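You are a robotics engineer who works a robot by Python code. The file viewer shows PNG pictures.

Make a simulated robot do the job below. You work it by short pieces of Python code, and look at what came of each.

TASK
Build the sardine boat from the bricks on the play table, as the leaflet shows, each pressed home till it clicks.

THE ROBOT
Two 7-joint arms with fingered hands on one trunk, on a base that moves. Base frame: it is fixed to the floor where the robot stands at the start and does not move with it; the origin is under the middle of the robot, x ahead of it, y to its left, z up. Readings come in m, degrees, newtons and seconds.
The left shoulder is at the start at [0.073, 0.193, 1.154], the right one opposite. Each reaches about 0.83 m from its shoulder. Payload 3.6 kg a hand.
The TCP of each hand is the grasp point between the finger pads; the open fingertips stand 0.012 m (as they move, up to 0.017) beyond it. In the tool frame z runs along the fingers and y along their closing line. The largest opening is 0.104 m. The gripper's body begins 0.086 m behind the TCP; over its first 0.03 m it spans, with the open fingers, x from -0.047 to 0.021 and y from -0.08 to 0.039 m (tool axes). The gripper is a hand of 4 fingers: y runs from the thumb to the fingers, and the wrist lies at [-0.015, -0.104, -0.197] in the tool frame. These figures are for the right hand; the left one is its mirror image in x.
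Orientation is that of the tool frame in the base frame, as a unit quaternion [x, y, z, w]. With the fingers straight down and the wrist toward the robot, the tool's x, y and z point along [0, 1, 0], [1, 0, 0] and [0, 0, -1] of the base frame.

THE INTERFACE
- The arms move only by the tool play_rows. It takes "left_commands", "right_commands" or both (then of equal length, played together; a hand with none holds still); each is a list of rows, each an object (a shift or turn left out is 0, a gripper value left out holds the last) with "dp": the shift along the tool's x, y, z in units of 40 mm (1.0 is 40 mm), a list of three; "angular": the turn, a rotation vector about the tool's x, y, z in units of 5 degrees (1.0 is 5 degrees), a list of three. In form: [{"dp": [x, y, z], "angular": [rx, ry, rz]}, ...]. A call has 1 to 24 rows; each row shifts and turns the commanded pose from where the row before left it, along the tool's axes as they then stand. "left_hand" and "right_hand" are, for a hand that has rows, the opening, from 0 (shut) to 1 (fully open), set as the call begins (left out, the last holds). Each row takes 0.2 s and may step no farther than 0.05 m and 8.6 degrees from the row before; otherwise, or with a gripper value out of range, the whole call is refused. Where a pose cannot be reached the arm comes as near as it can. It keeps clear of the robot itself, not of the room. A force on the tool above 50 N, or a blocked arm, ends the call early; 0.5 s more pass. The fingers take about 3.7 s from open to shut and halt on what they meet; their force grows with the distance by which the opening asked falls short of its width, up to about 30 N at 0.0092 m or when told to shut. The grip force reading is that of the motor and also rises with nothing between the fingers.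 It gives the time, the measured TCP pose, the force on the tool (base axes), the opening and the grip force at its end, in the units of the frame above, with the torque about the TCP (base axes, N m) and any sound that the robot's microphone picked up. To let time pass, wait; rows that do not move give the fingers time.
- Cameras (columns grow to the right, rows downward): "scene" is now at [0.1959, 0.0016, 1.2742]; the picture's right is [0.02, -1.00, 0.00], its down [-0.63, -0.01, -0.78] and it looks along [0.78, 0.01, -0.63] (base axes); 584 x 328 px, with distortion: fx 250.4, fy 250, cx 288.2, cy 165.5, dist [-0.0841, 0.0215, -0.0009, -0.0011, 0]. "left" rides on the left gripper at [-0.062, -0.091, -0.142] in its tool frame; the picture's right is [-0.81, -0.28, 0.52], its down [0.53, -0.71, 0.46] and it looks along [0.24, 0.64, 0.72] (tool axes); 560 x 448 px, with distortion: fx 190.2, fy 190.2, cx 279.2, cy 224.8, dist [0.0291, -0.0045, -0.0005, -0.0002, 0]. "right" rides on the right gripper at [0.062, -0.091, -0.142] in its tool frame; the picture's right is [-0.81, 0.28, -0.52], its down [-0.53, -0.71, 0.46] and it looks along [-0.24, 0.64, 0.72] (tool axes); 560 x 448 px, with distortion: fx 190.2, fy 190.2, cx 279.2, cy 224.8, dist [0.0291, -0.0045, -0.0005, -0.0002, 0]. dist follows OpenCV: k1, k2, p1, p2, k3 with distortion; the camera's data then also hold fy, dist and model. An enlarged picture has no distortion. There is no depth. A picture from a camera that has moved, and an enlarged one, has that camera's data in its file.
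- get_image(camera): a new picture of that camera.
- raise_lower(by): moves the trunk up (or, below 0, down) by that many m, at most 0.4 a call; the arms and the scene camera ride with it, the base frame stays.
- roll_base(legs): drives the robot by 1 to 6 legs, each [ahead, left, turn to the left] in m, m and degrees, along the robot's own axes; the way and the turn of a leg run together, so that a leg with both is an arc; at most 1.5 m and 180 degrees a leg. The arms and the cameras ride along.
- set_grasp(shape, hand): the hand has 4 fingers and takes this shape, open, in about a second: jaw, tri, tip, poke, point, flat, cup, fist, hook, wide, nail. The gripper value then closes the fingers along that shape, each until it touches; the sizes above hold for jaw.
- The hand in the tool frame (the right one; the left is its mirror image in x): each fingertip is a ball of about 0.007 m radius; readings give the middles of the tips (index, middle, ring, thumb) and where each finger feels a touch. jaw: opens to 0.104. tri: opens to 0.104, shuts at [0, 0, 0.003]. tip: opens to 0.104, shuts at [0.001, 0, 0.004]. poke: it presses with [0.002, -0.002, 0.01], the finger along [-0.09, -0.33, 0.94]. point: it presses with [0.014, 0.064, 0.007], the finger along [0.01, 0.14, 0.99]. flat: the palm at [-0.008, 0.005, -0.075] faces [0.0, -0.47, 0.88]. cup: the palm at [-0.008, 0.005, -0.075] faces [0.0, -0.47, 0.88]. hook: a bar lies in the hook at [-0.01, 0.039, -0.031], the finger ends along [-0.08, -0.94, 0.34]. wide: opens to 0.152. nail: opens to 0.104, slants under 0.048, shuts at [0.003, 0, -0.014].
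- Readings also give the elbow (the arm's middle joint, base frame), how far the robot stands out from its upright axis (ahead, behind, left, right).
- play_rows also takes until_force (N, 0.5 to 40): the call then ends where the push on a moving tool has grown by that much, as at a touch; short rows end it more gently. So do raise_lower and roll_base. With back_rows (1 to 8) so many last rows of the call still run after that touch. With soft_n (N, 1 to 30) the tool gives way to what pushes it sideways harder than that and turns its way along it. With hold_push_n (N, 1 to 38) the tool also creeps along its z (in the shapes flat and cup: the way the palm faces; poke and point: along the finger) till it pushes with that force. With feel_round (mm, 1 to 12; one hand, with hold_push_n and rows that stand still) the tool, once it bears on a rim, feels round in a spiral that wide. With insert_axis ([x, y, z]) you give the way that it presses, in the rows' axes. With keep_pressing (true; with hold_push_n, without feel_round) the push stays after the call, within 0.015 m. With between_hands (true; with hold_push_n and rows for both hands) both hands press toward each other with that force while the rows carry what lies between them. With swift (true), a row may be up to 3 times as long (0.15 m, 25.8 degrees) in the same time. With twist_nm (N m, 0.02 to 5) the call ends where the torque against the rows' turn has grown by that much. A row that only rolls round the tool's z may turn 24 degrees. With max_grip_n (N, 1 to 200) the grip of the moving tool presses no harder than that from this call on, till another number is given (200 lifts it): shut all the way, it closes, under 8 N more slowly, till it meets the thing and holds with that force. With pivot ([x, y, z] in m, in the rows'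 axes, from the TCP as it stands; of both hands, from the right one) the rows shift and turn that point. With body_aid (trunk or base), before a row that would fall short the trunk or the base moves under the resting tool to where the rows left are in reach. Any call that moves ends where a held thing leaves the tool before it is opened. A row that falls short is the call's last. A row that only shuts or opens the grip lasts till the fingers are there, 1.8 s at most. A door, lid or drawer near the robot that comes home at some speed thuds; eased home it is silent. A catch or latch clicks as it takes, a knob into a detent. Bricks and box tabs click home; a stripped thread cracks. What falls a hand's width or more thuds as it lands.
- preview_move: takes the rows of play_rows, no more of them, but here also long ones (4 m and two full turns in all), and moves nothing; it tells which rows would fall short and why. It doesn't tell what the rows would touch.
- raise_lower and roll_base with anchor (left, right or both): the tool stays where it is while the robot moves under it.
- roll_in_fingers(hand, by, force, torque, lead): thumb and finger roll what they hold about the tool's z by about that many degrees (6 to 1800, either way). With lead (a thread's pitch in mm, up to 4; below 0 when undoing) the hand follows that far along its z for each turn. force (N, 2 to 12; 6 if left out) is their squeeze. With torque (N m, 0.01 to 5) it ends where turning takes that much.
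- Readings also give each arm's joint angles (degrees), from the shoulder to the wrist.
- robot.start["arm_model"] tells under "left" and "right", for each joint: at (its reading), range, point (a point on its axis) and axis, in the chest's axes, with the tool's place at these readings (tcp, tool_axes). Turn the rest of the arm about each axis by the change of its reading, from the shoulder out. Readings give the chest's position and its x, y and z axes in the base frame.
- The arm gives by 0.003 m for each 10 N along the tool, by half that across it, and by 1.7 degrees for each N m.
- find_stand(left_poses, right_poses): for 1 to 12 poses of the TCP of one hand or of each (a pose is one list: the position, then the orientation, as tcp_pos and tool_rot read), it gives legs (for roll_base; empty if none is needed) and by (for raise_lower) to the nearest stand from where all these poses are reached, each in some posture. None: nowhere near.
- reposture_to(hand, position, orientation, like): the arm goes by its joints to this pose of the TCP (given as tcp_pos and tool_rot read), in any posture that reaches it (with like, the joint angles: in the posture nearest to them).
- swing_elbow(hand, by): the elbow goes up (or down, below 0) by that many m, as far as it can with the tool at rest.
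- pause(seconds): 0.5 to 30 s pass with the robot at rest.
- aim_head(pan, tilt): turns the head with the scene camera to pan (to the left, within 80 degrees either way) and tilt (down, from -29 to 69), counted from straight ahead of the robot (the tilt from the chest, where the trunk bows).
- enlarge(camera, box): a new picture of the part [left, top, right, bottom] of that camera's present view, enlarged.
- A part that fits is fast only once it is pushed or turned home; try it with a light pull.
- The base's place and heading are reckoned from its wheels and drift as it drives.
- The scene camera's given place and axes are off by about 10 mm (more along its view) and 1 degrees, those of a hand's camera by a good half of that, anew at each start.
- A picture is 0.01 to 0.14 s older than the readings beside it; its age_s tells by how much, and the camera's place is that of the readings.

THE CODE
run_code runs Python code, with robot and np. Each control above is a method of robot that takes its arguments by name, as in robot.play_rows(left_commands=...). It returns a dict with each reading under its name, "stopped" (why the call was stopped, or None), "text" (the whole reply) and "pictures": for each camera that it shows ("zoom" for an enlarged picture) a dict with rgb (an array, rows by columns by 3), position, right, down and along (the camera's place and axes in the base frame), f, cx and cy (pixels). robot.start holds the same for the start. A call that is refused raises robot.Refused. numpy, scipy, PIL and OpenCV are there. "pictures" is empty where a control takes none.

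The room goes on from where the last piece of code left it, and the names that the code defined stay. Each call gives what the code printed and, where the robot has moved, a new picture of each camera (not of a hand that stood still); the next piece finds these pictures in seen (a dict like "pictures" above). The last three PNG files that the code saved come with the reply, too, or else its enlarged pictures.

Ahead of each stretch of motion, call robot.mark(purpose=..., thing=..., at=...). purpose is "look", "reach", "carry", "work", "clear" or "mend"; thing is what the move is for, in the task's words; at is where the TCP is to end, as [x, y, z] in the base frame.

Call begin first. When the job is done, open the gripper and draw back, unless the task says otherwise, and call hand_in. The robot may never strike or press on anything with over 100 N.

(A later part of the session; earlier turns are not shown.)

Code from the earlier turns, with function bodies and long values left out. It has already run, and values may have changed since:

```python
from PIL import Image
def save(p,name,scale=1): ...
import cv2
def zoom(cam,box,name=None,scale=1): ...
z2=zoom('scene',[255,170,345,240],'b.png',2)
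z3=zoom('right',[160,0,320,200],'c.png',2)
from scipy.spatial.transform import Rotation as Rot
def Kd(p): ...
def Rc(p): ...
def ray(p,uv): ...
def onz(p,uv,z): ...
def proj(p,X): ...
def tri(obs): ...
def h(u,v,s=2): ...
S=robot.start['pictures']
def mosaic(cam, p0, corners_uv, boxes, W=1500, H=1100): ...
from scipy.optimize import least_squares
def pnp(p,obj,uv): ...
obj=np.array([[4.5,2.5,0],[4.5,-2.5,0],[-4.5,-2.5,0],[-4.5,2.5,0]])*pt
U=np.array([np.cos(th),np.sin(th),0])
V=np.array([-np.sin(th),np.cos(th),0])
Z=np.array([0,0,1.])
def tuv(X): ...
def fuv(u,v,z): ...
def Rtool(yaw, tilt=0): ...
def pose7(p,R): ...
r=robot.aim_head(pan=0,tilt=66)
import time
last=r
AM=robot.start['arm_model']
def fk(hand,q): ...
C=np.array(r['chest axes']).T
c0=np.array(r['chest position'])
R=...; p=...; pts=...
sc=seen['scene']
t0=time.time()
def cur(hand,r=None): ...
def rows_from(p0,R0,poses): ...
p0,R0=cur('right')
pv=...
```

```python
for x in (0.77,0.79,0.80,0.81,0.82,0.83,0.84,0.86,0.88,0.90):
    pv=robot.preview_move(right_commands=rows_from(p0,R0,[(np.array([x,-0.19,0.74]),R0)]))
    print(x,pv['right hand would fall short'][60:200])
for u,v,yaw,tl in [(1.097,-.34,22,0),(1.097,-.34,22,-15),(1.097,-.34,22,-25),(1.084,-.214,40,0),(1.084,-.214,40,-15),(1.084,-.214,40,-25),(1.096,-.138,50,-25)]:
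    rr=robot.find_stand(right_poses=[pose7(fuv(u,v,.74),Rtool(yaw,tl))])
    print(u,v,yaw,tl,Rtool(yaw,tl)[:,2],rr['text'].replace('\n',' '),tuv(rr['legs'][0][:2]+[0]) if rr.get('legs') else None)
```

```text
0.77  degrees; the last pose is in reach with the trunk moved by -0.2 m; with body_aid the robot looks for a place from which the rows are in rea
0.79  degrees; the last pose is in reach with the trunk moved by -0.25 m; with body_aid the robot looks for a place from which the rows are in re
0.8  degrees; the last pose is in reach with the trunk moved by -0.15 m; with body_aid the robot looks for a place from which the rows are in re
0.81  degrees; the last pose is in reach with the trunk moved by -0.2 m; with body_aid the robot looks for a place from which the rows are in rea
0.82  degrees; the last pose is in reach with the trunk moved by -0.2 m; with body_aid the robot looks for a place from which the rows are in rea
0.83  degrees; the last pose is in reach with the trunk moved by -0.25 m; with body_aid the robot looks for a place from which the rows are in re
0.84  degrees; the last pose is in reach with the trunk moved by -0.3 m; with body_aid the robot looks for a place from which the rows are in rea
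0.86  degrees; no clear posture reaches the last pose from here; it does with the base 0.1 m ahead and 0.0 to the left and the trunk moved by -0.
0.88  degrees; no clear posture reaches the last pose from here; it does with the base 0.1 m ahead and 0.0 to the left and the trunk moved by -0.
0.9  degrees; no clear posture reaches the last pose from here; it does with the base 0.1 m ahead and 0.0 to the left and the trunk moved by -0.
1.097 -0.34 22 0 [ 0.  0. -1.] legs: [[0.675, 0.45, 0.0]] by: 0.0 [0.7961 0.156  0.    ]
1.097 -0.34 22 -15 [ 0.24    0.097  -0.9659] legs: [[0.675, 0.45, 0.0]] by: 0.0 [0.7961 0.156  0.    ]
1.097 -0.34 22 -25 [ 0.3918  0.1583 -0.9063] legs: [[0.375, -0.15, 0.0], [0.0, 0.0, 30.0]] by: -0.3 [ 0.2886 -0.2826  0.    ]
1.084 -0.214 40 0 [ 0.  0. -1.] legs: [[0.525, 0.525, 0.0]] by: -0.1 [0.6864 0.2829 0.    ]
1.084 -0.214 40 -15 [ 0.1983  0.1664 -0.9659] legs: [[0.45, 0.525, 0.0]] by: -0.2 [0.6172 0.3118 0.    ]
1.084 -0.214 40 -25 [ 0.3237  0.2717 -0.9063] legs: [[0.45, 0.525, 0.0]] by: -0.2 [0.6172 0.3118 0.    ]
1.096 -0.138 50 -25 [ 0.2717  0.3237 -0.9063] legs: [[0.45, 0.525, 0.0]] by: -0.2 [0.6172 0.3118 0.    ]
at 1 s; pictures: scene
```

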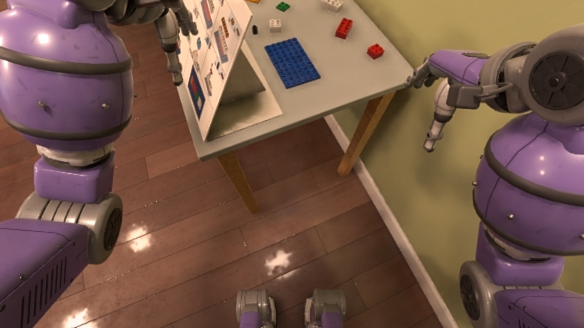

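```python
from scipy.ndimage import map_coordinates, gaussian_filter
G=dict(pt=0.016,gap=0.0002,ro=0.0048,ri=0.003,hs=0.0034,HB=0.0192,HP=0.0064)
def model(nx,ny,H,kind='box',ns=20,inner=True):
    # returns points, tangents, two face normals, tag
    pt=G['pt'];a=nx*pt/2-G['gap'];b=ny*pt/2-G['gap'];L=[]
    def seg(p,q,n1,n2,tag):
        p=np.array(p,float);q=np.array(q,float);l=np.linalg.norm(q-p);n=max(2,int(l/0.0015))
        for s in (np.arange(n)+.5)/n:
            if min(s,1-s)*l>0.0009: L.append(np.r_[p+s*(q-p),(q-p)/l,n1,n2,tag])
    up=[0,0,1]
    studs=[((i-(nx-1)/2)*pt,(j-(ny-1)/2)*pt) for i in range(nx) for j in range(ny)]
    if kind=='box':
        cs=[(a,b),(-a,b),(-a,-b),(a,-b)];nn=[[0,1,0],[-1,0,0],[0,-1,0],[1,0,0]]
        for i in range(4):
            c,d=cs[i],cs[(i+1)%4]
            seg([*c,H],[*d,H],up,nn[i],0);seg([*c,0],[*d,0],nn[i],nn[i],1);seg([*c,0],[*c,H],nn[i],nn[i-1],2)
    elif kind=='slope': # studs on +x, slope falls to -x
        hl=G.get('lip',0.0034);sn=np.array([-(H-hl),0,a]);sn/=np.linalg.norm(sn)
        studs=[s for s in studs if s[0]>0]
        seg([a,-b,H],[a,b,H],up,[1,0,0],0);seg([0,-b,H],[0,b,H],up,sn,0);seg([-a,-b,hl],[-a,b,hl],sn,[-1,0,0],0)
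        seg([a,-b,0],[a,b,0],[1,0,0],[1,0,0],1);seg([-a,-b,0],[-a,b,0],[-1,0,0],[-1,0,0],1)
        for s in (1,-1):
            n=[0,s,0]
            seg([0,s*b,H],[a,s*b,H],up,n,0);seg([0,s*b,H],[-a,s*b,hl],sn,n,0);seg([-a,s*b,0],[a,s*b,0],n,n,1);seg([a,s*b,0],[a,s*b,H],n,[1,0,0],2)
    elif kind=='round':
        for t in np.arange(40)*2*np.pi/40:
            c,s=np.cos(t),np.sin(t)
            L.append(np.r_[a*c,a*s,H,-s,c,0,up,up,0]);L.append(np.r_[a*c,a*s,0,-s,c,0,c,s,0,c,s,0,1])
    for cx,cy in studs:
        for t in np.arange(ns)*2*np.pi/ns:
            c,s=np.cos(t),np.sin(t)
            L.append(np.r_[cx+G['ro']*c,cy+G['ro']*s,H+G['hs'],-s,c,0,up,up,3])
            if inner: L.append(np.r_[cx+G['ri']*c,cy+G['ri']*s,H+G['hs'],-s,c,0,up,up,4])
            L.append(np.r_[cx+G['ro']*c,cy+G['ro']*s,H,-s,c,0,c,s,0,c,s,0,5])
    return np.array(L)
def visible(p,M,R,t):
    X=M[:,:3]@R.T+t;d=p['position']-X;d/=np.linalg.norm(d,axis=1,keepdims=True);dl=d@R
    v=((dl*M[:,6:9]).sum(1)>0.08)|((dl*M[:,9:12]).sum(1)>0.08)
    uv=proj(p,X);Hh,W=p['rgb'].shape[:2]
    v&=(uv[:,0]>4)&(uv[:,0]<W-5)&(uv[:,1]>4)&(uv[:,1]<Hh-5)&((X-p['position'])@p['along']>0.02)
    return v
def search(p,M,R,t,w,thr=2.0,mask=None):
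    if '_s' not in p: p['_s']=gaussian_filter(np.sqrt(np.asarray(p['rgb']).astype(float))*16,(0.9,0.9,0))
    v=visible(p,M,R,t)
    if mask is not None: v&=mask(p,M[:,:3]@R.T+t)
    m=M[v]
    if len(m)==0: return m,np.zeros((0,2)),np.zeros((0,2)),np.zeros(0)
    X=m[:,:3]@R.T+t
    uv=proj(p,X);tn=proj(p,X+1e-4*m[:,3:6]@R.T)-uv;tn/=np.linalg.norm(tn,axis=1,keepdims=True)+1e-12
    n=np.c_[-tn[:,1],tn[:,0]];s=np.arange(-w-.5,w+.51,0.25)
    Q=uv[:,None]+s[None,:,None]*n[:,None]
    g=0
    for c in range(3):
        a=map_coordinates(p['_s'][...,c],[Q[...,1]+.5*n[:,1:],Q[...,0]+.5*n[:,:1]],order=1,mode='nearest')
        b=map_coordinates(p['_s'][...,c],[Q[...,1]-.5*n[:,1:],Q[...,0]-.5*n[:,:1]],order=1,mode='nearest')
        g=g+(a-b)**2
    g=np.sqrt(g)
    pk=np.zeros_like(g,bool);pk[:,1:-1]=(g[:,1:-1]>=g[:,2:])&(g[:,1:-1]>g[:,:-2])
    sc_=np.sqrt(g)*pk*np.exp(-0.5*(s/(w*0.9))**2)
    k=sc_.argmax(1);gg=(g*pk)[np.arange(len(k)),k];ok=gg>thr
    return m[ok],(uv+s[k][:,None]*n)[ok],n[ok],np.minimum(gg[ok]/8,1)
def fit(views,M,R,t,dof='xyw',ws=(8,5,3,2,1.5),mask=None,prior=None):
    idx=['xyzabw'.index(c) for c in dof]
    for w in ws:
        ms=[search(p,M,R,t,w,mask=mask) for p in views]
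        def app(x):
            f=np.zeros(6);f[idx]=x
            return Rot.from_rotvec(f[3:]*0.02).as_matrix()@R,t+f[:3]*0.001
        def res(x):
            R1,t1=app(x)
            o=[((proj(p,m[:,:3]@R1.T+t1)-q)*n).sum(1)*g for p,(m,q,n,g) in zip(views,ms) if len(m)]
            o.append(x*0.02)
            if prior: o.append(prior(R1,t1))
            return np.concatenate(o)
        so=least_squares(res,np.zeros(len(idx)),loss='cauchy',f_scale=max(0.4,w/4),diff_step=None)
        R,t=app(so.x)
    return R,t,dict(n=len(so.fun),med=round(float(np.median(np.abs(so.fun))),3))
def overlay(p,items,scale=2,mask=None):
    im=cv2.resize(np.asarray(p['rgb']).astype(np.uint8),None,fx=scale,fy=scale,interpolation=cv2.INTER_CUBIC)
    for M,R,t in items:
        v=visible(p,M,R,t)
        if mask is not None: v&=mask(p,M[:,:3]@R.T+t)
        if v.any():
            for u in (proj(p,M[v,:3]@R.T+t)+.5)*scale-.5: cv2.circle(im,(int(round(u[0]*8)),int(round(u[1]*8))),6,(0,255,0),-1,cv2.LINE_AA,3)
    return im
def Rz(d): return Rot.from_euler('z',d,degrees=True).as_matrix()
def eul(R): return Rot.from_matrix(R).as_euler('xyz',degrees=True)
Mp=model(10,6,G['HP'])
R,t,e=pnp(z2,obj,[h(*a) for a in [(332,194),(558,131),(757,451),(500,536)]])
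Rs,ts,i=fit([z2],Mp,R,t-R@[0,0,G['HP']+G['hs']],'xyzabw',ws=(2,1.5,1.5));print(ts,eul(Rs),i)
R,t,e=pnp(z3,obj,[h(*a) for a in [(361,477),(512,548),(489,729),(309,660)]])
z4=zoom('right',[160,100,253,175])
Rr,tr,i=fit([z4],Mp,R,t-R@[0,0,G['HP']+G['hs']],'xyzabw',ws=(2,1.5,1.5));print(tr,eul(Rr),i)
Image.fromarray(overlay(z2,[(Mp,Rs,ts)],3)[100:950,400:1250]).save('a.png')
Image.fromarray(overlay(z4,[(Mp,Rr,tr)],2)).save('b.png')
z5=zoom('right',[236,115,329,200],'c.png',2)
```

```text
[ 0.6779 -0.0083  0.7345] [-0.0345 -0.4045 22.7488] {'n': 3332, 'med': 0.256}
[ 0.7081 -0.0068  0.7234] [ 0.0677 -0.1656 22.6008] {'n': 3261, 'med': 0.497}
at 1 s; pictures: a.png, b.png, c.png
```

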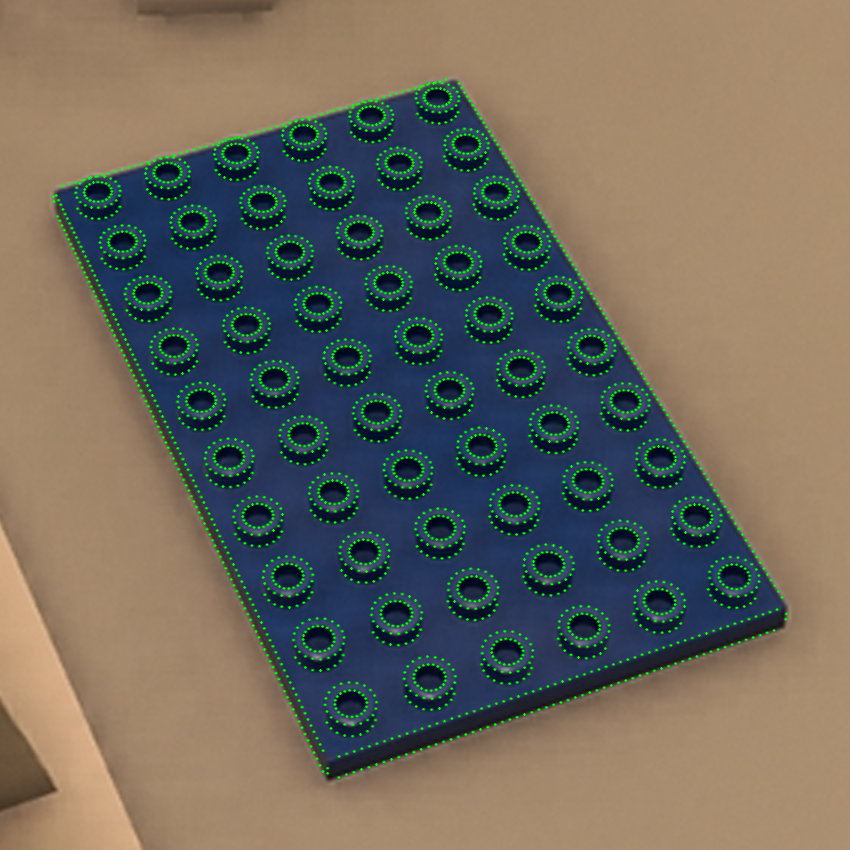

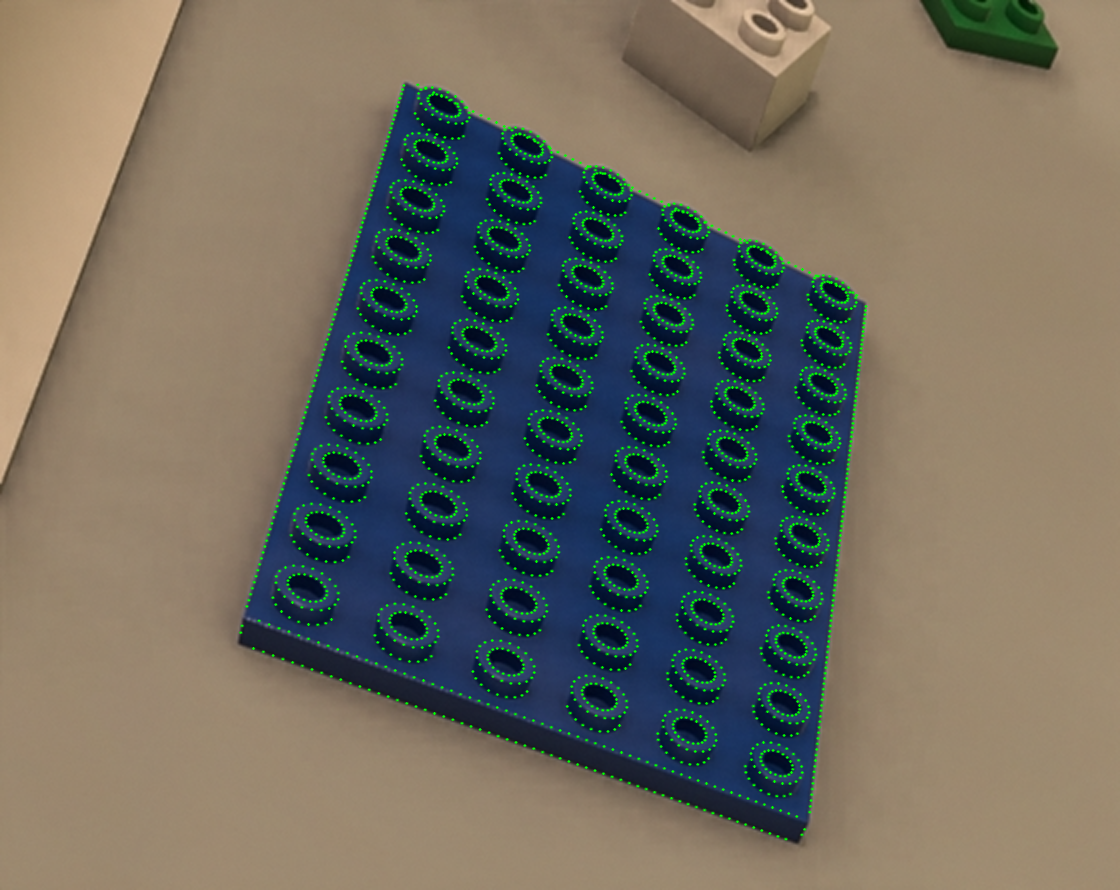

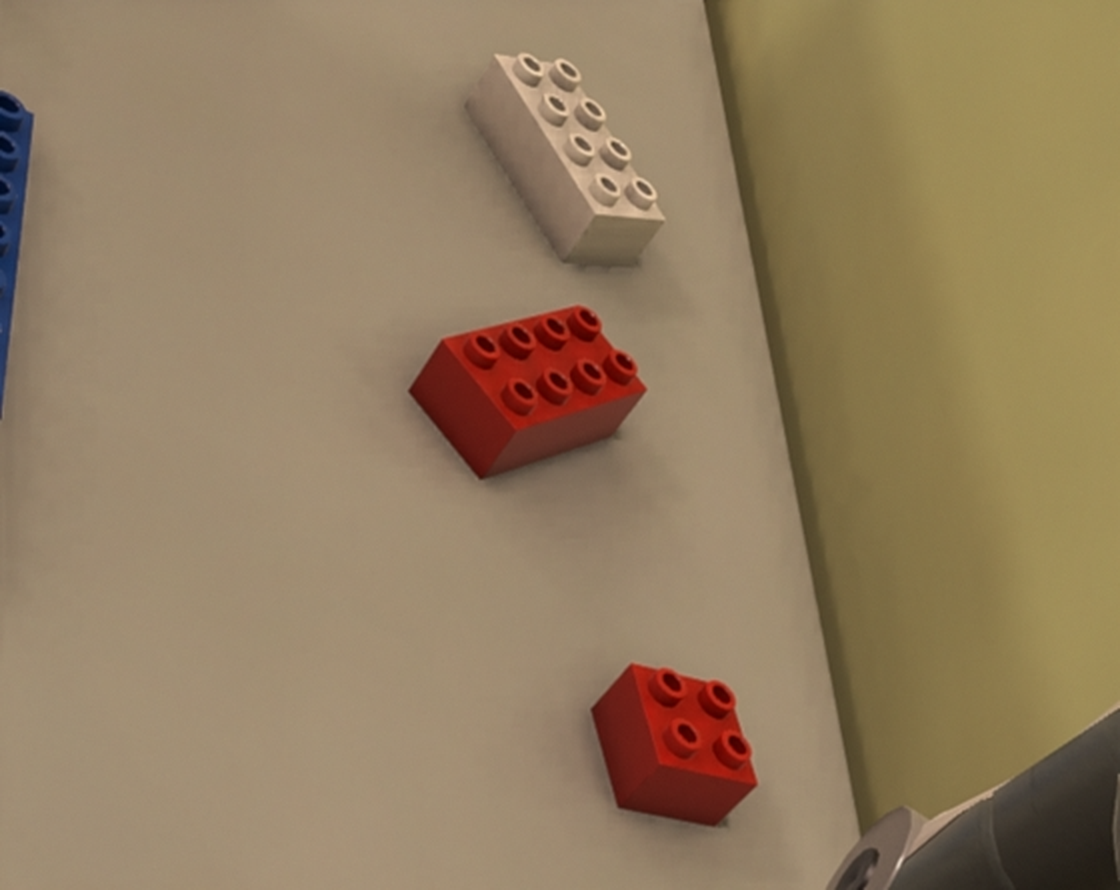

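```python
SPEC=dict(r24=(4,2,'HB','box'),r22=(2,2,'HB','box'),w24=(4,2,'HB','box'),w24b=(4,2,'HB','box'),or22=(2,2,'HP','box'),or24=(4,2,'HP','box'),green=(2,2,'HP','box'),slope=(2,2,'HB','slope'),w22=(2,2,'HB','box'),blue=(2,2,'HB','box'),red23=(3,2,'HP','box'),black=(1,1,'HB','round'),plate=(10,6,'HP','box'))
def MD(n,**k): s=SPEC[n]; return model(s[0],s[1],G[s[2]],s[3],**k)
def HH(n): return G[SPEC[n][2]]
zt=0.7234
def init_studs(p,n,a,b,c,zt):
    # a,b: end studs of one long row; c: the stud opposite to a (diagonal)
    X=onz(p,[a,b,c],zt+HH(n)+G['hs']);d=X[1]-X[0];t=(X[0]+X[2])/2;t[2]=zt
    return Rz(np.degrees(np.arctan2(d[1],d[0]))),t
B={}
for n,p,s in [('r24',z5,[(484,346),(588,318),(624,364)]),('r22',z5,[(670,684),(719,696),(736,747)]),('w24',z5,[(607,186),(530,65),(567,70)])]:
    R,t=init_studs(p,n,*[h(*a) for a in s],zt)
    R,t,i=fit([p],MD(n),R,t,ws=(3,2,1.5));B[n]=(R,t);print(n,tuv(t),eul(R)[2]-22.6,i)
def fitdims(items,keys,w=1.5):
    G0=dict(G);ms=[]
    for p,n,R,t in items:
        M=MD(n);M=np.c_[M,np.arange(len(M))];ms.append(search(p,M,R,t,w))
    def res(x):
        for k,v in zip(keys,x): G[k]=G0[k]+v*0.001
        o=[]
        for j,((p,n,R,t),(m,q,nn,g)) in enumerate(zip(items,ms)):
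            f=x[len(keys)+6*j:][:6]
            P=m[:,:3].copy();tag=m[:,12];Hk=SPEC[n][2]
            st=tag>=3
            nx,ny=SPEC[n][:2]
            c=np.c_[(np.round(P[:,0]/G['pt']+(nx-1)/2)-(nx-1)/2),(np.round(P[:,1]/G['pt']+(ny-1)/2)-(ny-1)/2)]*G['pt']
            for tg,k in ((3,'ro'),(4,'ri'),(5,'ro')):
                s=tag==tg;P[s,:2]=c[s]+(P[s,:2]-c[s])*G[k]/G0[k];P[s,2]=G[Hk]+(G['hs'] if tg<5 else 0)
            s=~st;P[s,2]*=G[Hk]/G0[Hk]
            for ax,k in ((0,nx),(1,ny)): P[s,ax]*=(k*G['pt']/2-G['gap'])/(k*G['pt']/2-G0['gap'])
            o.append(((proj(p,P@(Rot.from_rotvec(f[3:]*.02).as_matrix()@R).T+t+f[:3]*.001)-q)*nn).sum(1)*g)
        return np.concatenate(o)
    so=least_squares(res,np.zeros(len(keys)+6*len(items)),loss='cauchy',f_scale=0.4)
    res(so.x);out={k:round(G[k],5) for k in keys};G.update(G0);return out,so.x[len(keys):].reshape(-1,6),np.median(np.abs(so.fun))
print(fitdims([(z4,'plate',Rr,tr),(z2,'plate',Rs,ts)]+[(z5,n,*B[n]) for n in B],['ro','ri','hs','gap','HB','HP'],2))
Image.fromarray(overlay(z5,[(MD(n),*B[n]) for n in B],2)).save('a.png')
z6=zoom('right',[185,45,278,120],'b.png',2)
z7=zoom('right',[150,0,243,75],'c.png',2)
```

```text
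r24 [ 0.7085 -0.4687  0.7234] -46.806332636494005 {'n': 597, 'med': 0.526}
r22 [ 0.5935 -0.5039  0.7234] -79.77682025407314 {'n': 342, 'med': 0.525}
w24 [ 0.8251 -0.4884  0.7234] 30.423255797775596 {'n': 592, 'med': 0.5}
({'ro': np.float64(0.0046), 'ri': np.float64(0.00267), 'hs': np.float64(0.00407), 'gap': np.float64(0.00035), 'HB': np.float64(0.01908), 'HP': np.float64(0.0061)}, array([[-1.5628, -0.5543,  1.0515, -0.0699,  0.1185, -0.0094],
       [-0.7658, -0.0547,  0.6296, -0.1202,  0.0233, -0.0483],
       [-1.3529,  0.1177,  0.4729, -0.1923,  0.1259, -0.0564],
       [ 1.0988, -0.2401, -1.0526,  0.0006, -0.0879, -0.1657],
       [-5.9371, -0.1042,  2.7083, -0.1172, -0.0945, -0.1666]]), np.float64(0.22682026810406375))
at 1 s; pictures: a.png, b.png, c.png
```

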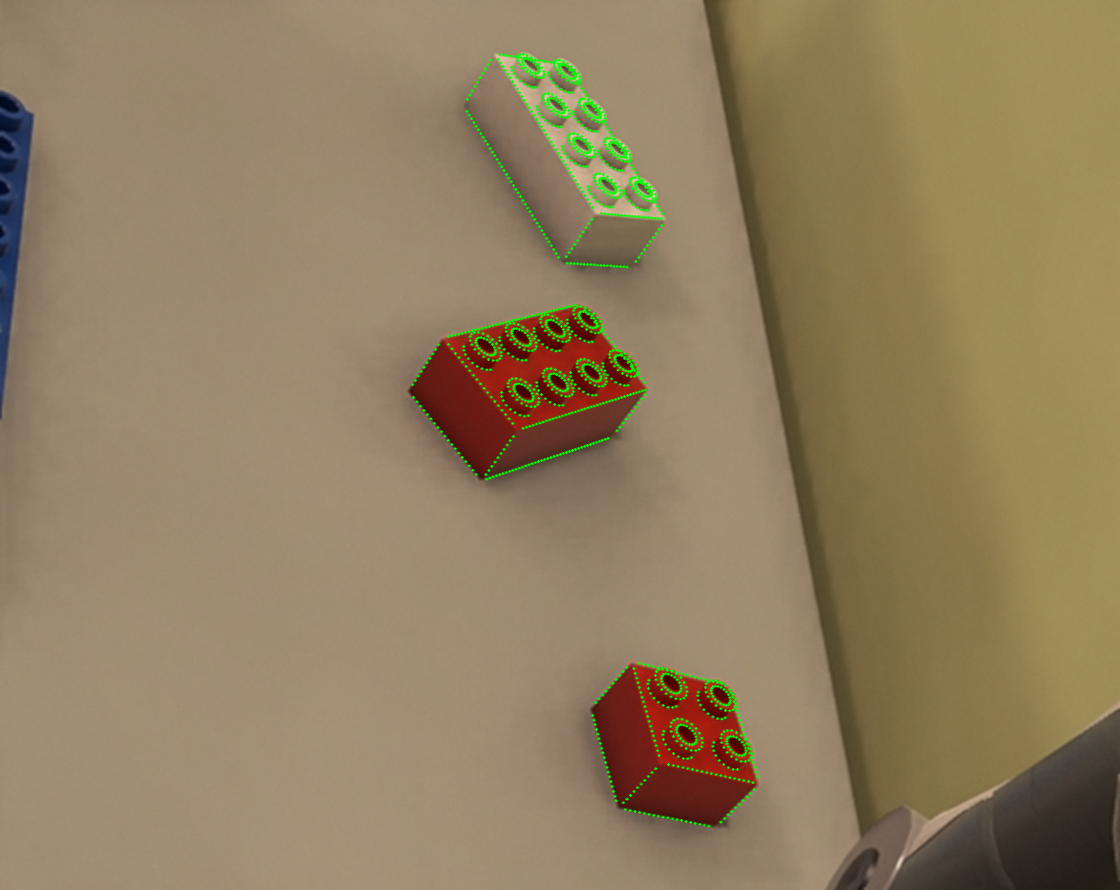

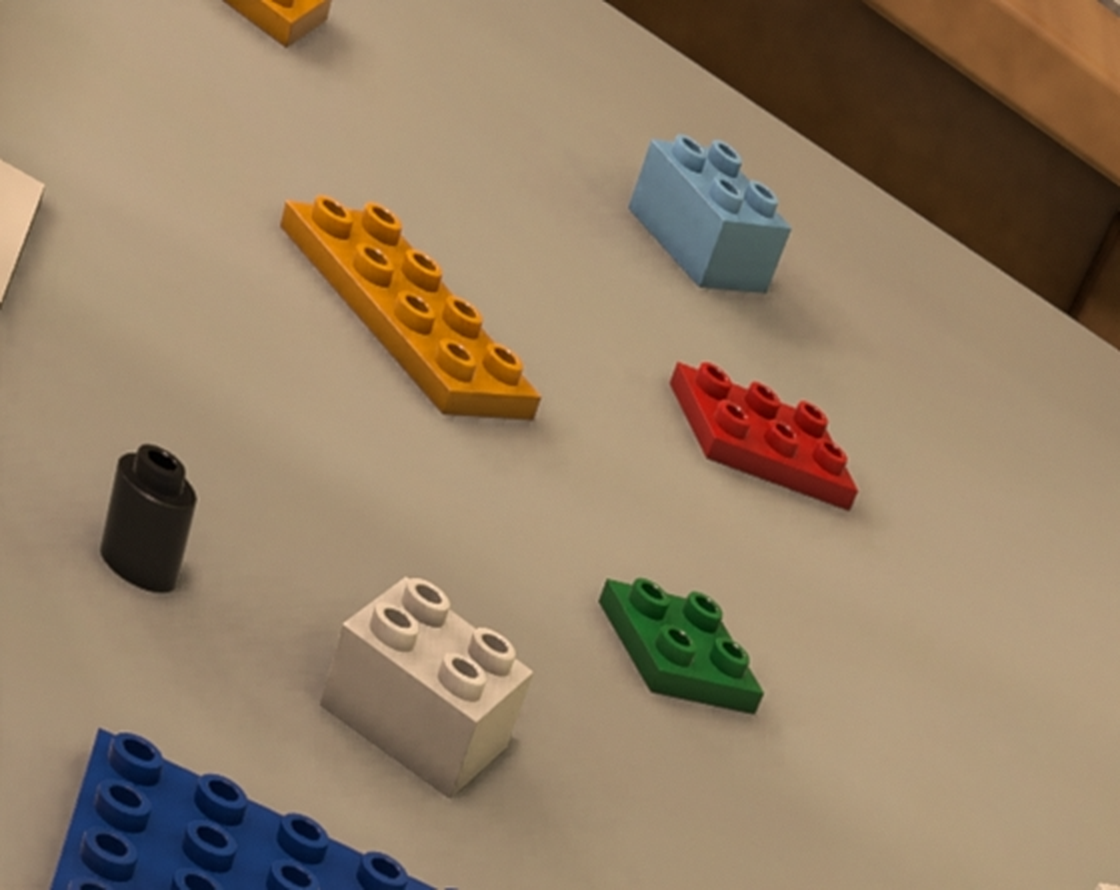

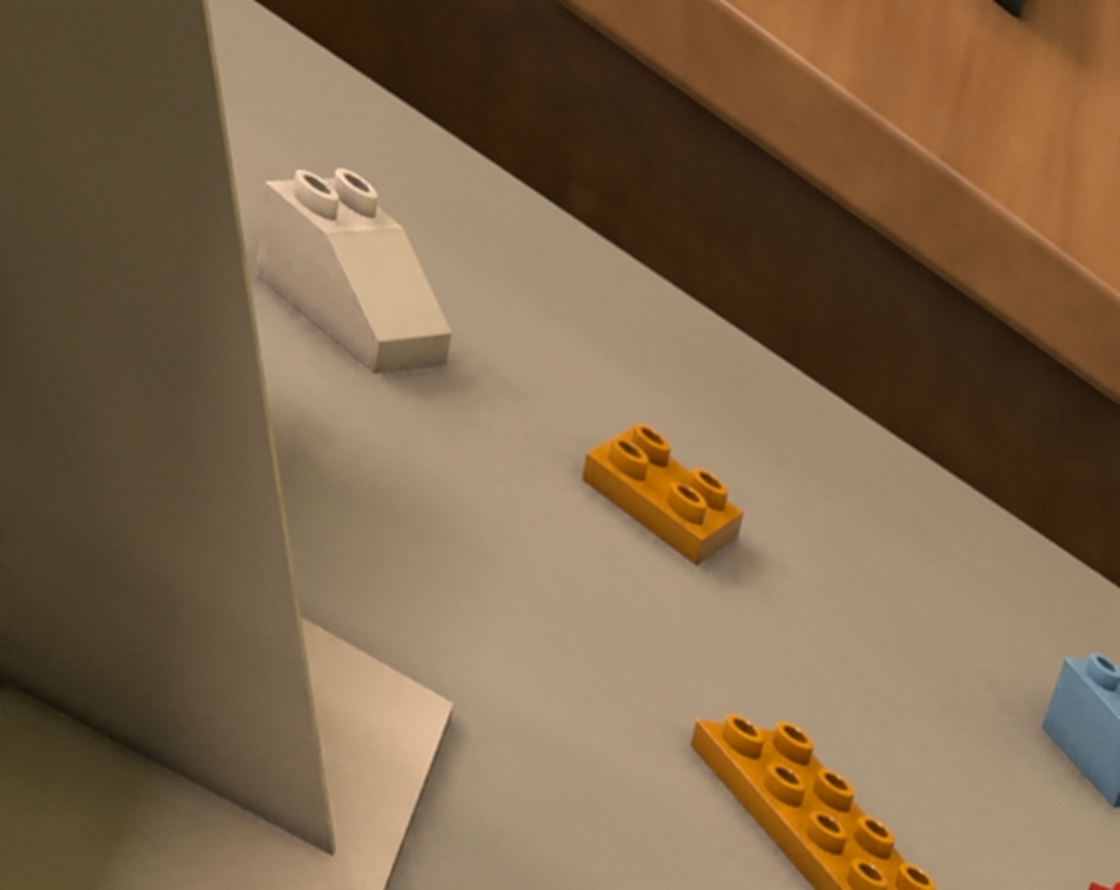

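```python
G.update(ro=0.00465,ri=0.0027,hs=0.0043,gap=0.0003,lip=0.005)
for it in range(3):
    Rr,tr,i=fit([z4],MD('plate'),Rr,tr,'xyzabw',ws=(1.5,1.5));Rs,ts,i2=fit([z2],MD('plate'),Rs,ts,'xyzabw',ws=(1.5,1.5))
    B6={n:fit([z5],MD(n),*B[n],'xyzabw',ws=(1.5,1.5))[:2] for n in ('r24','r22','w24')}
    o=fitdims([(z4,'plate',Rr,tr),(z2,'plate',Rs,ts)]+[(z5,n,*B6[n]) for n in B6],['ro','ri','hs','gap','HB','HP'],1.5);print(o[0],o[2])
    G.update({k:float(o[0][k]) for k in ('ro','ri','hs','gap')})
print(tr,eul(Rr),i,ts,eul(Rs),i2);zt=tr[2]
for n,p,s in [('or24',z6,[(458,353),(333,209),(381,216)]),('blue',z6,[(728,187),(689,146),(725,153)]),('red23',z6,[(830,452),(734,413),(714,374)]),('green',z6,[(731,651),(677,638),(650,592)]),('w22',z6,[(463,670),(396,620),(427,596)]),('or22',z7,[(688,495),(628,453),(652,438)])]:
    R,t=init_studs(p,n,*[h(*a) for a in s],zt)
    R,t,i=fit([p],MD(n),R,t,ws=(3,2,1.5));B[n]=(R,t);print(n,tuv(t),eul(R)[2]-22.6,i)
t=onz(z6,[h(160,462)],zt+G['HB']+G['hs'])[0];t[2]=zt;B['black']=(np.eye(3),t);print(tuv(t))
X=onz(z7,[h(316,185),h(357,184)],zt+G['HB']+G['hs']);d=X[1]-X[0];a=np.degrees(np.arctan2(d[1],d[0]))+90;R=Rz(a);t=X.mean(0)-R[:,0]*0.008;t[2]=zt
R,t,i=fit([z7],MD('slope'),R,t,ws=(4,3,2,1.5));B['slope']=(R,t);print('slope',tuv(t),eul(R)[2]-22.6,i)
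Image.fromarray(overlay(z7,[(MD(n),*B[n]) for n in B],2)).save('a.png')
def topview(p,z,off=np.zeros(3),u0=0.4,u1=1.35,v0=-0.65,v1=0.15,res=0.0015):
    uu,vv=np.meshgrid(np.arange(u1,u0,-res),np.arange(v1,v0,-res),indexing='ij')
    X=uu[...,None]*U+vv[...,None]*V+z*Z+off
    q=proj(p,X.reshape(-1,3)).reshape(*uu.shape,2).astype(np.float32)
    return cv2.remap(np.asarray(p['rgb']).astype(np.uint8),q[...,0],q[...,1],cv2.INTER_LINEAR)
Image.fromarray(np.hstack([topview(S['scene'],zt,ts-tr),topview(S['right'],zt),topview(S['left'],zt)])).save('b.png')
```

```text
{'ro': np.float64(0.00461), 'ri': np.float64(0.00268), 'hs': np.float64(0.00411), 'gap': np.float64(0.00034), 'HB': np.float64(0.01905), 'HP': np.float64(0.00606)} 0.21282714555373933
{'ro': np.float64(0.00461), 'ri': np.float64(0.00268), 'hs': np.float64(0.0041), 'gap': np.float64(0.00034), 'HB': np.float64(0.01907), 'HP': np.float64(0.00606)} 0.24334086439665423
{'ro': np.float64(0.00461), 'ri': np.float64(0.00268), 'hs': np.float64(0.0041), 'gap': np.float64(0.00034), 'HB': np.float64(0.01908), 'HP': np.float64(0.00606)} 0.24538676545308624
[ 0.7067 -0.0073  0.724 ] [ 0.0383 -0.0236 22.5974] {'n': 3288, 'med': 0.249} [ 0.6773 -0.0084  0.7346] [-0.1788 -0.3417 22.6866] {'n': 3335, 'med': 0.249}
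or24 [ 0.9618 -0.2699  0.724 ] 45.88648488741503 {'n': 572, 'med': 0.457}
blue [ 1.1016 -0.3432  0.724 ] 48.055524087888706 {'n': 337, 'med': 0.254}
red23 [ 1.0075 -0.3661  0.724 ] 113.0148398755988 {'n': 439, 'med': 0.46}
green [ 0.8772 -0.3467  0.724 ] 119.1797731395302 {'n': 299, 'med': 0.321}
w22 [ 0.7928 -0.2884  0.724 ] 70.82313775224608 {'n': 328, 'med': 0.248}
or22 [ 1.0859 -0.2145  0.724 ] 76.46348910986762 {'n': 310, 'med': 0.488}
[ 0.7986 -0.2285  0.724 ]
slope [ 1.082  -0.1393  0.724 ] 67.62179959896955 {'n': 219, 'med': 0.288}
at 1 s; pictures: a.png, b.png
```

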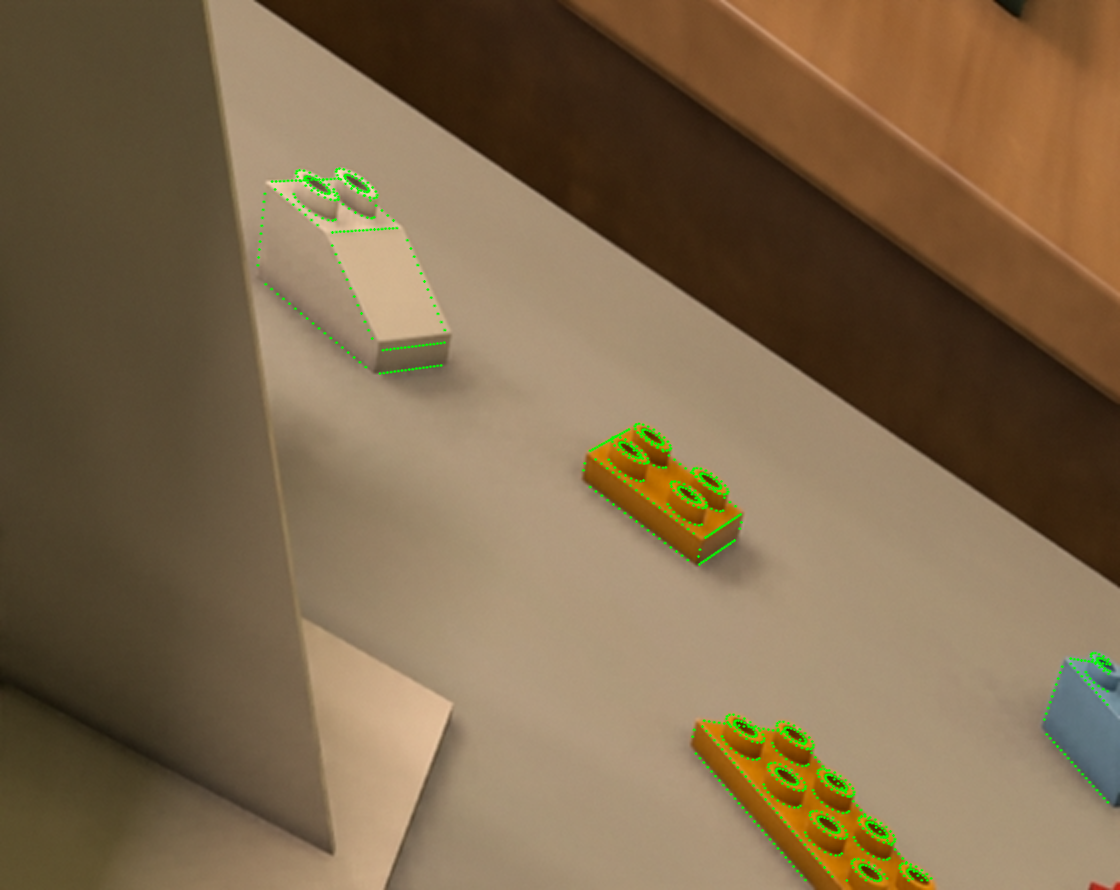

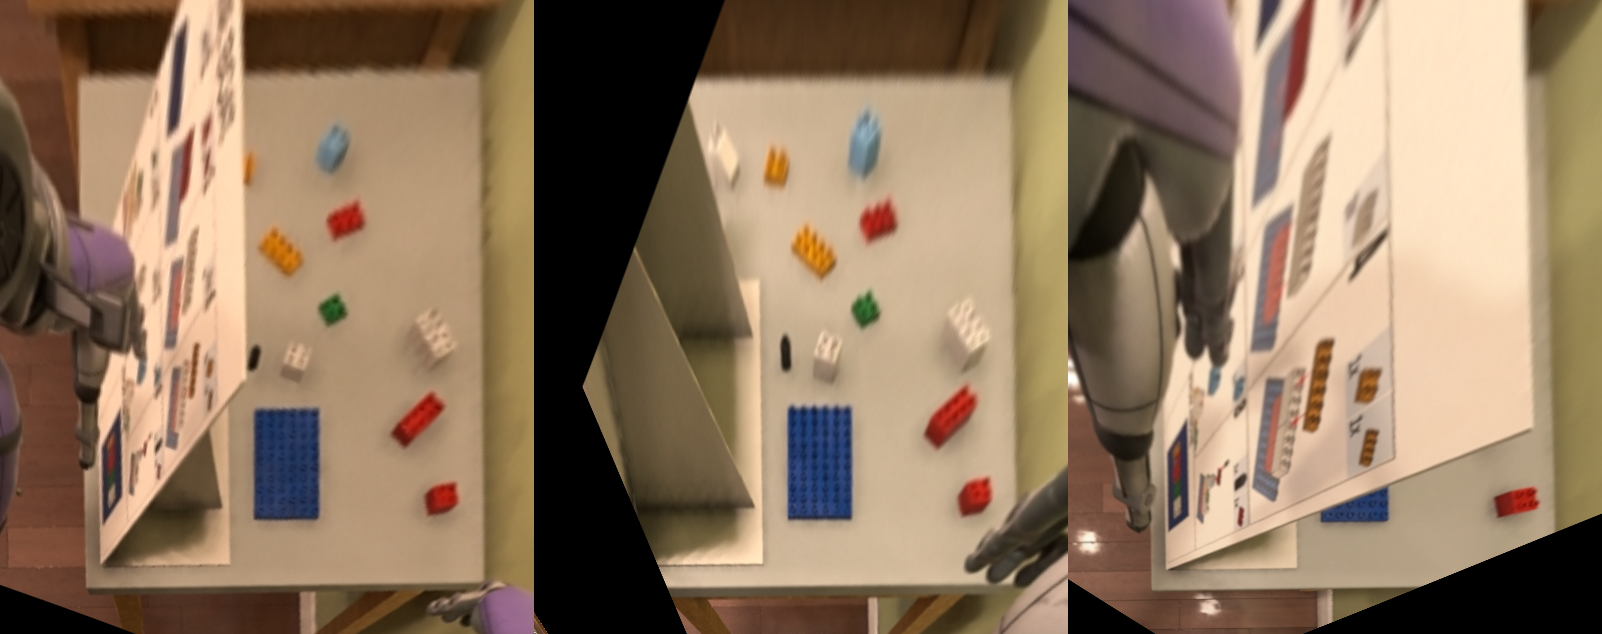

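```python
G['lip']=0.0064
def spheres(hand,q,C,c0):
    p,R,pts=fk(hand,q);P=pts@C.T+c0;p=C@p+c0;R=C@R
    sh,el,wr=P[1],P[3],P[5];L=[]
    for s,r_ in ((0,.075),(.3,.06),(.55,.055),(.8,.05)): L.append((sh+s*(el-sh),r_,'upper'))
    L.append((el,.058,'elbow'))
    for s,r_ in ((.25,.05),(.45,.058),(.58,.064),(.72,.052),(.85,.04)): L.append((el+s*(wr-el),r_,'fore'))
    L.append((wr,.045,'wrist'));L.append((P[6],.04,'flange'))
    m=1 if hand=='right' else -1
    for c,r_,n in (((.062,-.091,-.142),.025,'cam'),((-.012,-.04,-.115),.036,'palm'),((-.012,-.005,-.09),.034,'palm'),((-.012,.025,-.06),.03,'knuckle')):
        L.append((p+R@(np.array(c)*[m,1,1]),r_,n))
    return L
im=cv2.resize(np.asarray(sc['rgb']).astype(np.uint8),None,fx=2,fy=2,interpolation=cv2.INTER_CUBIC)
def draw_sph(im,p,L,s=2):
    for c,r_,n in L:
        d=c-p['position'];D=np.linalg.norm(d);d/=D
        if d@p['along']<0.45: continue
        a=np.cross(d,[0,0,1.]);a/=np.linalg.norm(a);b=np.cross(d,a);tt=np.linspace(0,2*np.pi,60)
        q=proj(p,c+r_*(np.outer(np.cos(tt),a)+np.outer(np.sin(tt),b)))*s
        cv2.polylines(im,[q.astype(np.int32)],True,(0,255,0),1)
for hd in ('left','right'): draw_sph(im,sc,spheres(hd,last[hd+'_joint angles'],C,c0))
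Image.fromarray(im).save('a.png')
zw=zoom('right',[190,200,320,304],'b.png',2)
zl=zoom('left',[330,40,470,152],'c.png',1)
```

```text
at 1 s; pictures: a.png, b.png, c.png
```

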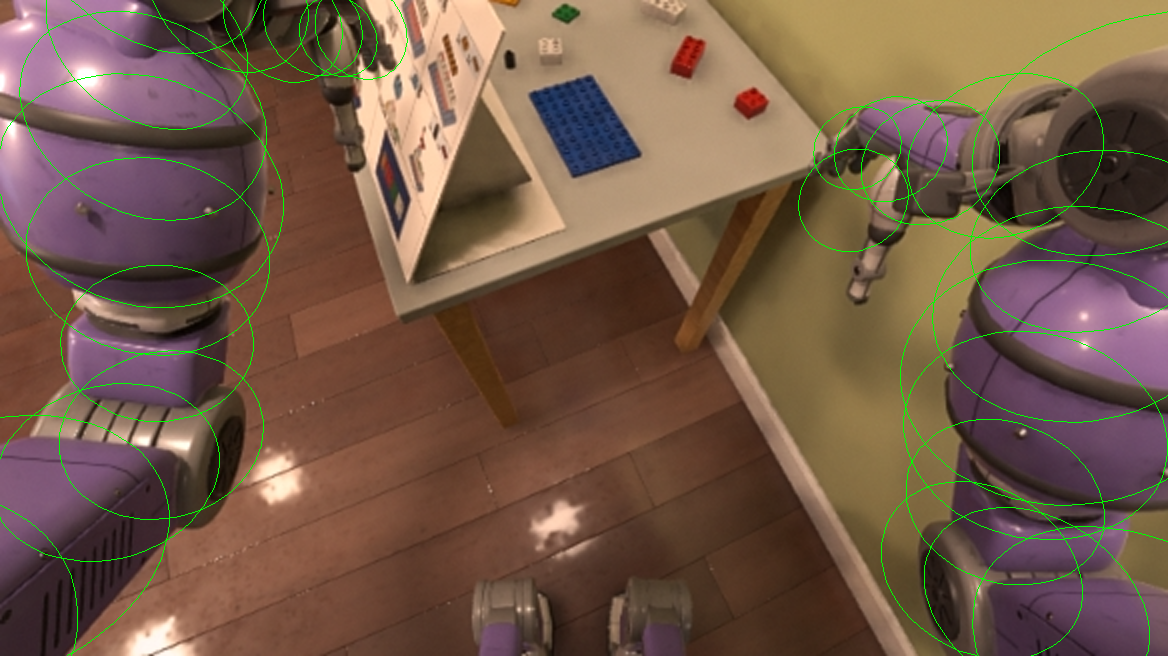

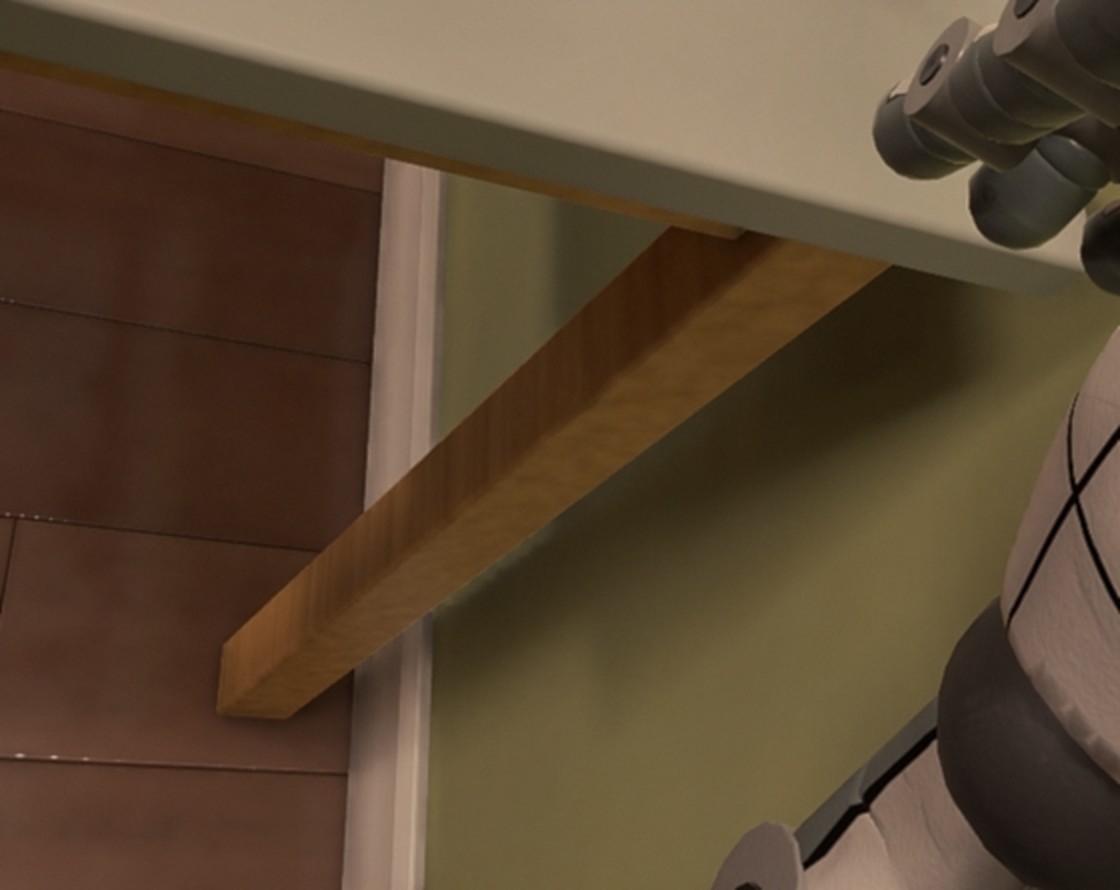

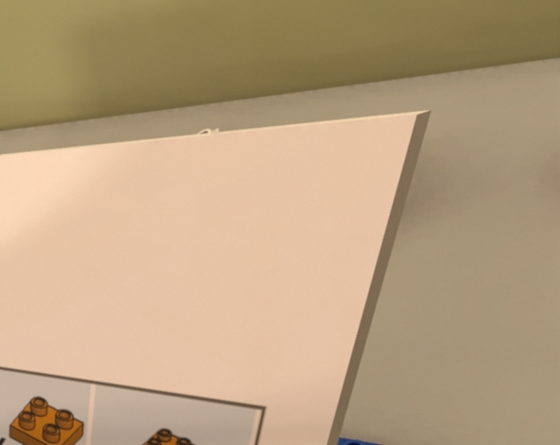

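```python
print('skirting',tuv(onz(zw,[h(385,160),h(343,885)],0)),'leg',tuv(onz(zw,[h(222,645),h(218,713),h(287,718)],0)))
off=tr-ts
sc2=dict(sc);sc2['position']=sc['position']+off
s0=dict(S['scene']);s0['position']=s0['position']+off
print('skirting scene',tuv(onz(sc2,[h(648,235),h(882,655)],0)))
X,e=tri([(s0,(263,181)),(zl,(430,111))]);print('near top',tuv(X),e)
def onu(p,uv,u):
    v=ray(p,uv);o=p['position'];return o+v*((u-o@U)/(v@U))[:,None]
print(tuv(onu(s0,[(263,181),(202,287)],0.505)),tuv(onu(zl,[(430,111)],0.505)),tuv(onu(s0,[(217,91)],0.925)),tuv(onu(S['left'],[(189,96)],0.925)))
# fast kinematics
_K={hd:dict(P=np.array(AM[hd]['point']),A=np.array(AM[hd]['axis'])/np.linalg.norm(AM[hd]['axis'],axis=1,keepdims=True),at=np.array(AM[hd]['at']),rg=np.array(AM[hd]['range'])) for hd in AM if hd in('left','right')}
def fk(hand,q,jac=False):
    k=_K[hand];Rs_=Rot.from_rotvec(k['A']*np.radians(np.array(q)-k['at'])[:,None]).as_matrix()
    R=np.eye(3);t=np.zeros(3);pts=np.zeros((7,3));ax=np.zeros((7,3))
    for i in range(7):
        pts[i]=R@k['P'][i]+t;ax[i]=R@k['A'][i]
        t=t+R@(k['P'][i]-Rs_[i]@k['P'][i]);R=R@Rs_[i]
    o=(R@np.array(AM[hand]['tcp'])+t,R@np.array(AM[hand]['tool_axes']).T,pts)
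    return o+(ax,) if jac else o
def ik(hand,q,p,R,C,c0,n=60,qn=None):
    q=np.array(q,float);pc=C.T@(p-c0);Rq=C.T@R;rg=_K[hand]['rg']
    for it in range(n):
        a,b,pts,ax=fk(hand,q,True)
        e=np.r_[pc-a,0.2*Rot.from_matrix(Rq@b.T).as_rotvec()]
        if np.linalg.norm(e)<2e-4 and it>3: break
        J=np.c_[np.cross(ax,a-pts),0.2*ax].T
        w=np.ones(7)
        for _ in range(2):
            Jw=J*w;Ji=Jw.T@np.linalg.inv(Jw@Jw.T+1e-4*np.eye(6));dq=np.degrees(Ji@e)
            w=np.where(((q>=rg[:,1]-.1)&(dq>0))|((q<=rg[:,0]+.1)&(dq<0)),0,w)
        if qn is not None and it<3: dq+=(np.eye(7)-Ji@J)@(0.1*(qn-q))
        q=np.clip(q+dq*min(1,10/np.abs(dq).max()),rg[:,0],rg[:,1])
    return q,np.linalg.norm(e)
C_0=C.copy();c0_0=c0.copy()
def stand(u,v,hd,by=0): R=Rz(hd+22.6); return R@C_0,fuv(u,v,0)+R@(c0_0+[-0.2*by,0,by])
WALL=-0.592
def d_leaf(X):
    u,v,z=tuv(X);a=np.array([0.0,0.724]);b=np.array([-0.168,0.99]);w=np.array([v,z]);s=np.clip((w-a)@(b-a)/((b-a)@(b-a)),0,1)
    d=np.hypot(np.linalg.norm(w-a-s*(b-a)),max(0.503-u,u-0.928,0))
    for ur in (0.59,0.846): d=min(d,np.sqrt((u-ur)**2+min(0,v+0.18)**2+max(0,z-0.93)**2) if v<-0.1 and z<0.724-v*1.6 else 9)
    return d
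def clear(hand,q,C,c0):
    L=spheres(hand,q,C,c0)
    a=min((c@V-WALL-r_,n) for c,r_,n in L);b=min((d_leaf(c)-r_,n) for c,r_,n in L)
    return 'wall %.3f %s leaf %.3f %s'%(*a,*b)
def RT(yaw,ty=0,tx=0): return Rtool(yaw+22.6)@Rot.from_euler('yx',[ty,tx],degrees=True).as_matrix()
def simpath(hand,q,C,c0,wps,qn=None):
    a,b,_=fk(hand,q);p0=C@a+c0;R0=C@b
    for nm,p,R in wps:
        rv=Rot.from_matrix(R@R0.T).as_rotvec()
        for s in np.linspace(0,1,16)[1:]:
            q,e=ik(hand,q,p0+s*(p-p0),Rot.from_rotvec(s*rv).as_matrix()@R0,C,c0,qn=qn)
        P=fk(hand,q)[2]@C.T+c0
        print(nm,np.round(q),'err %.4f'%e,'elbow',tuv(P[3]).round(3),'wrist',tuv(P[5]).round(3),clear(hand,q,C,c0));p0,R0=p,R
    return q
q0=np.array(last['right_joint angles'])
for st in [(0.15,-0.14,0),(0.2,-0.13,-15)]:
    print(st)
    simpath('right',q0,*stand(*st),[('r24',fuv(.7085,-.469,.745),RT(-46.8)),('pl',fuv(.665,-.278,.75),RT(0)),('r22',fuv(.5935,-.504,.745),RT(10,-10)),('pl',fuv(.617,-.278,.75),RT(90,-10)),('w24',fuv(.825,-.488,.745),RT(-59.6)),('pl',fuv(.68,-.278,.77),RT(90))])
```

```text
skirting [[ 0.9259 -0.5834  0.    ]
 [ 0.4066 -0.5897  0.    ]] leg [[ 0.5449 -0.5017  0.    ]
 [ 0.5033 -0.5038  0.    ]
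 [ 0.5033 -0.5465  0.    ]]
skirting scene [[ 0.8921 -0.5974  0.    ]
 [-0.2865 -0.601   0.    ]]
near top [ 0.5044 -0.1571  0.9848] [np.float64(0.001767424414677007), np.float64(0.0017674244146768591)]
[[ 0.505  -0.1573  0.9867]
 [ 0.505  -0.0006  0.7262]] [[ 0.505  -0.1602  0.9813]] [[ 0.925  -0.1478  0.9829]] [[ 0.925  -0.1405  0.9843]]
(0.15, -0.14, 0)
r24 [ 47.  10.   2.  91. -16. -82.  42.] err 0.0000 elbow [ 0.345 -0.389  0.873] wrist [ 0.626 -0.403  0.942] wall 0.067 knuckle leaf 0.168 fore
pl [ 38.  10. -16. 108.   1. -79.  18.] err 0.0000 elbow [ 0.3   -0.379  0.855] wrist [ 0.561 -0.293  0.947] wall 0.155 elbow leaf 0.014 cam
r22 [ 17.  38.   8. 113.  32. -63.  -4.] err 0.0000 elbow [ 0.2   -0.527  0.911] wrist [ 0.487 -0.503  0.942] wall 0.007 elbow leaf 0.250 cam
pl [ 50.  37. -29. 100.  70. -73. -66.] err 0.0000 elbow [ 0.338 -0.508  0.923] wrist [ 0.597 -0.382  0.947] wall 0.026 elbow leaf 0.048 knuckle
w24 [ 77.   9.  -2.  41. -24. -70.  61.] err 0.0000 elbow [ 0.473 -0.377  0.972] wrist [ 0.759 -0.406  0.942] wall 0.046 knuckle leaf 0.154 fore
pl [ 65.  23. -23.  75.  68. -91. -71.] err 0.0000 elbow [ 0.414 -0.442  0.933] wrist [ 0.695 -0.382  0.967] wall 0.092 elbow leaf 0.095 knuckle
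(0.2, -0.13, -15)
r24 [ 49.   4. -11.  91. -17. -82.  41.] err 0.0000 elbow [ 0.346 -0.383  0.872] wrist [ 0.626 -0.403  0.942] wall 0.067 knuckle leaf 0.166 fore
pl [ 40.   5. -29. 108.   0. -79.  16.] err 0.0000 elbow [ 0.298 -0.37   0.854] wrist [ 0.561 -0.293  0.947] wall 0.164 elbow leaf 0.014 cam
r22 [ 29.  37. -10. 113.  31. -65.  -6.] err 0.0000 elbow [ 0.201 -0.518  0.902] wrist [ 0.487 -0.503  0.942] wall 0.016 elbow leaf 0.250 cam
pl [ 57.  28. -42.  99.  68. -76. -67.] err 0.0000 elbow [ 0.334 -0.497  0.913] wrist [ 0.597 -0.382  0.947] wall 0.037 elbow leaf 0.048 knuckle
w24 [ 79.  -3. -12.  40. -25. -69.  61.] err 0.0000 elbow [ 0.473 -0.377  0.974] wrist [ 0.759 -0.406  0.942] wall 0.046 knuckle leaf 0.154 elbow
pl [ 68.  12. -34.  75.  66. -92. -72.] err 0.0000 elbow [ 0.413 -0.437  0.93 ] wrist [ 0.695 -0.382  0.967] wall 0.097 elbow leaf 0.095 knuckle
at 1 s; pictures: none, as the robot has not moved
```

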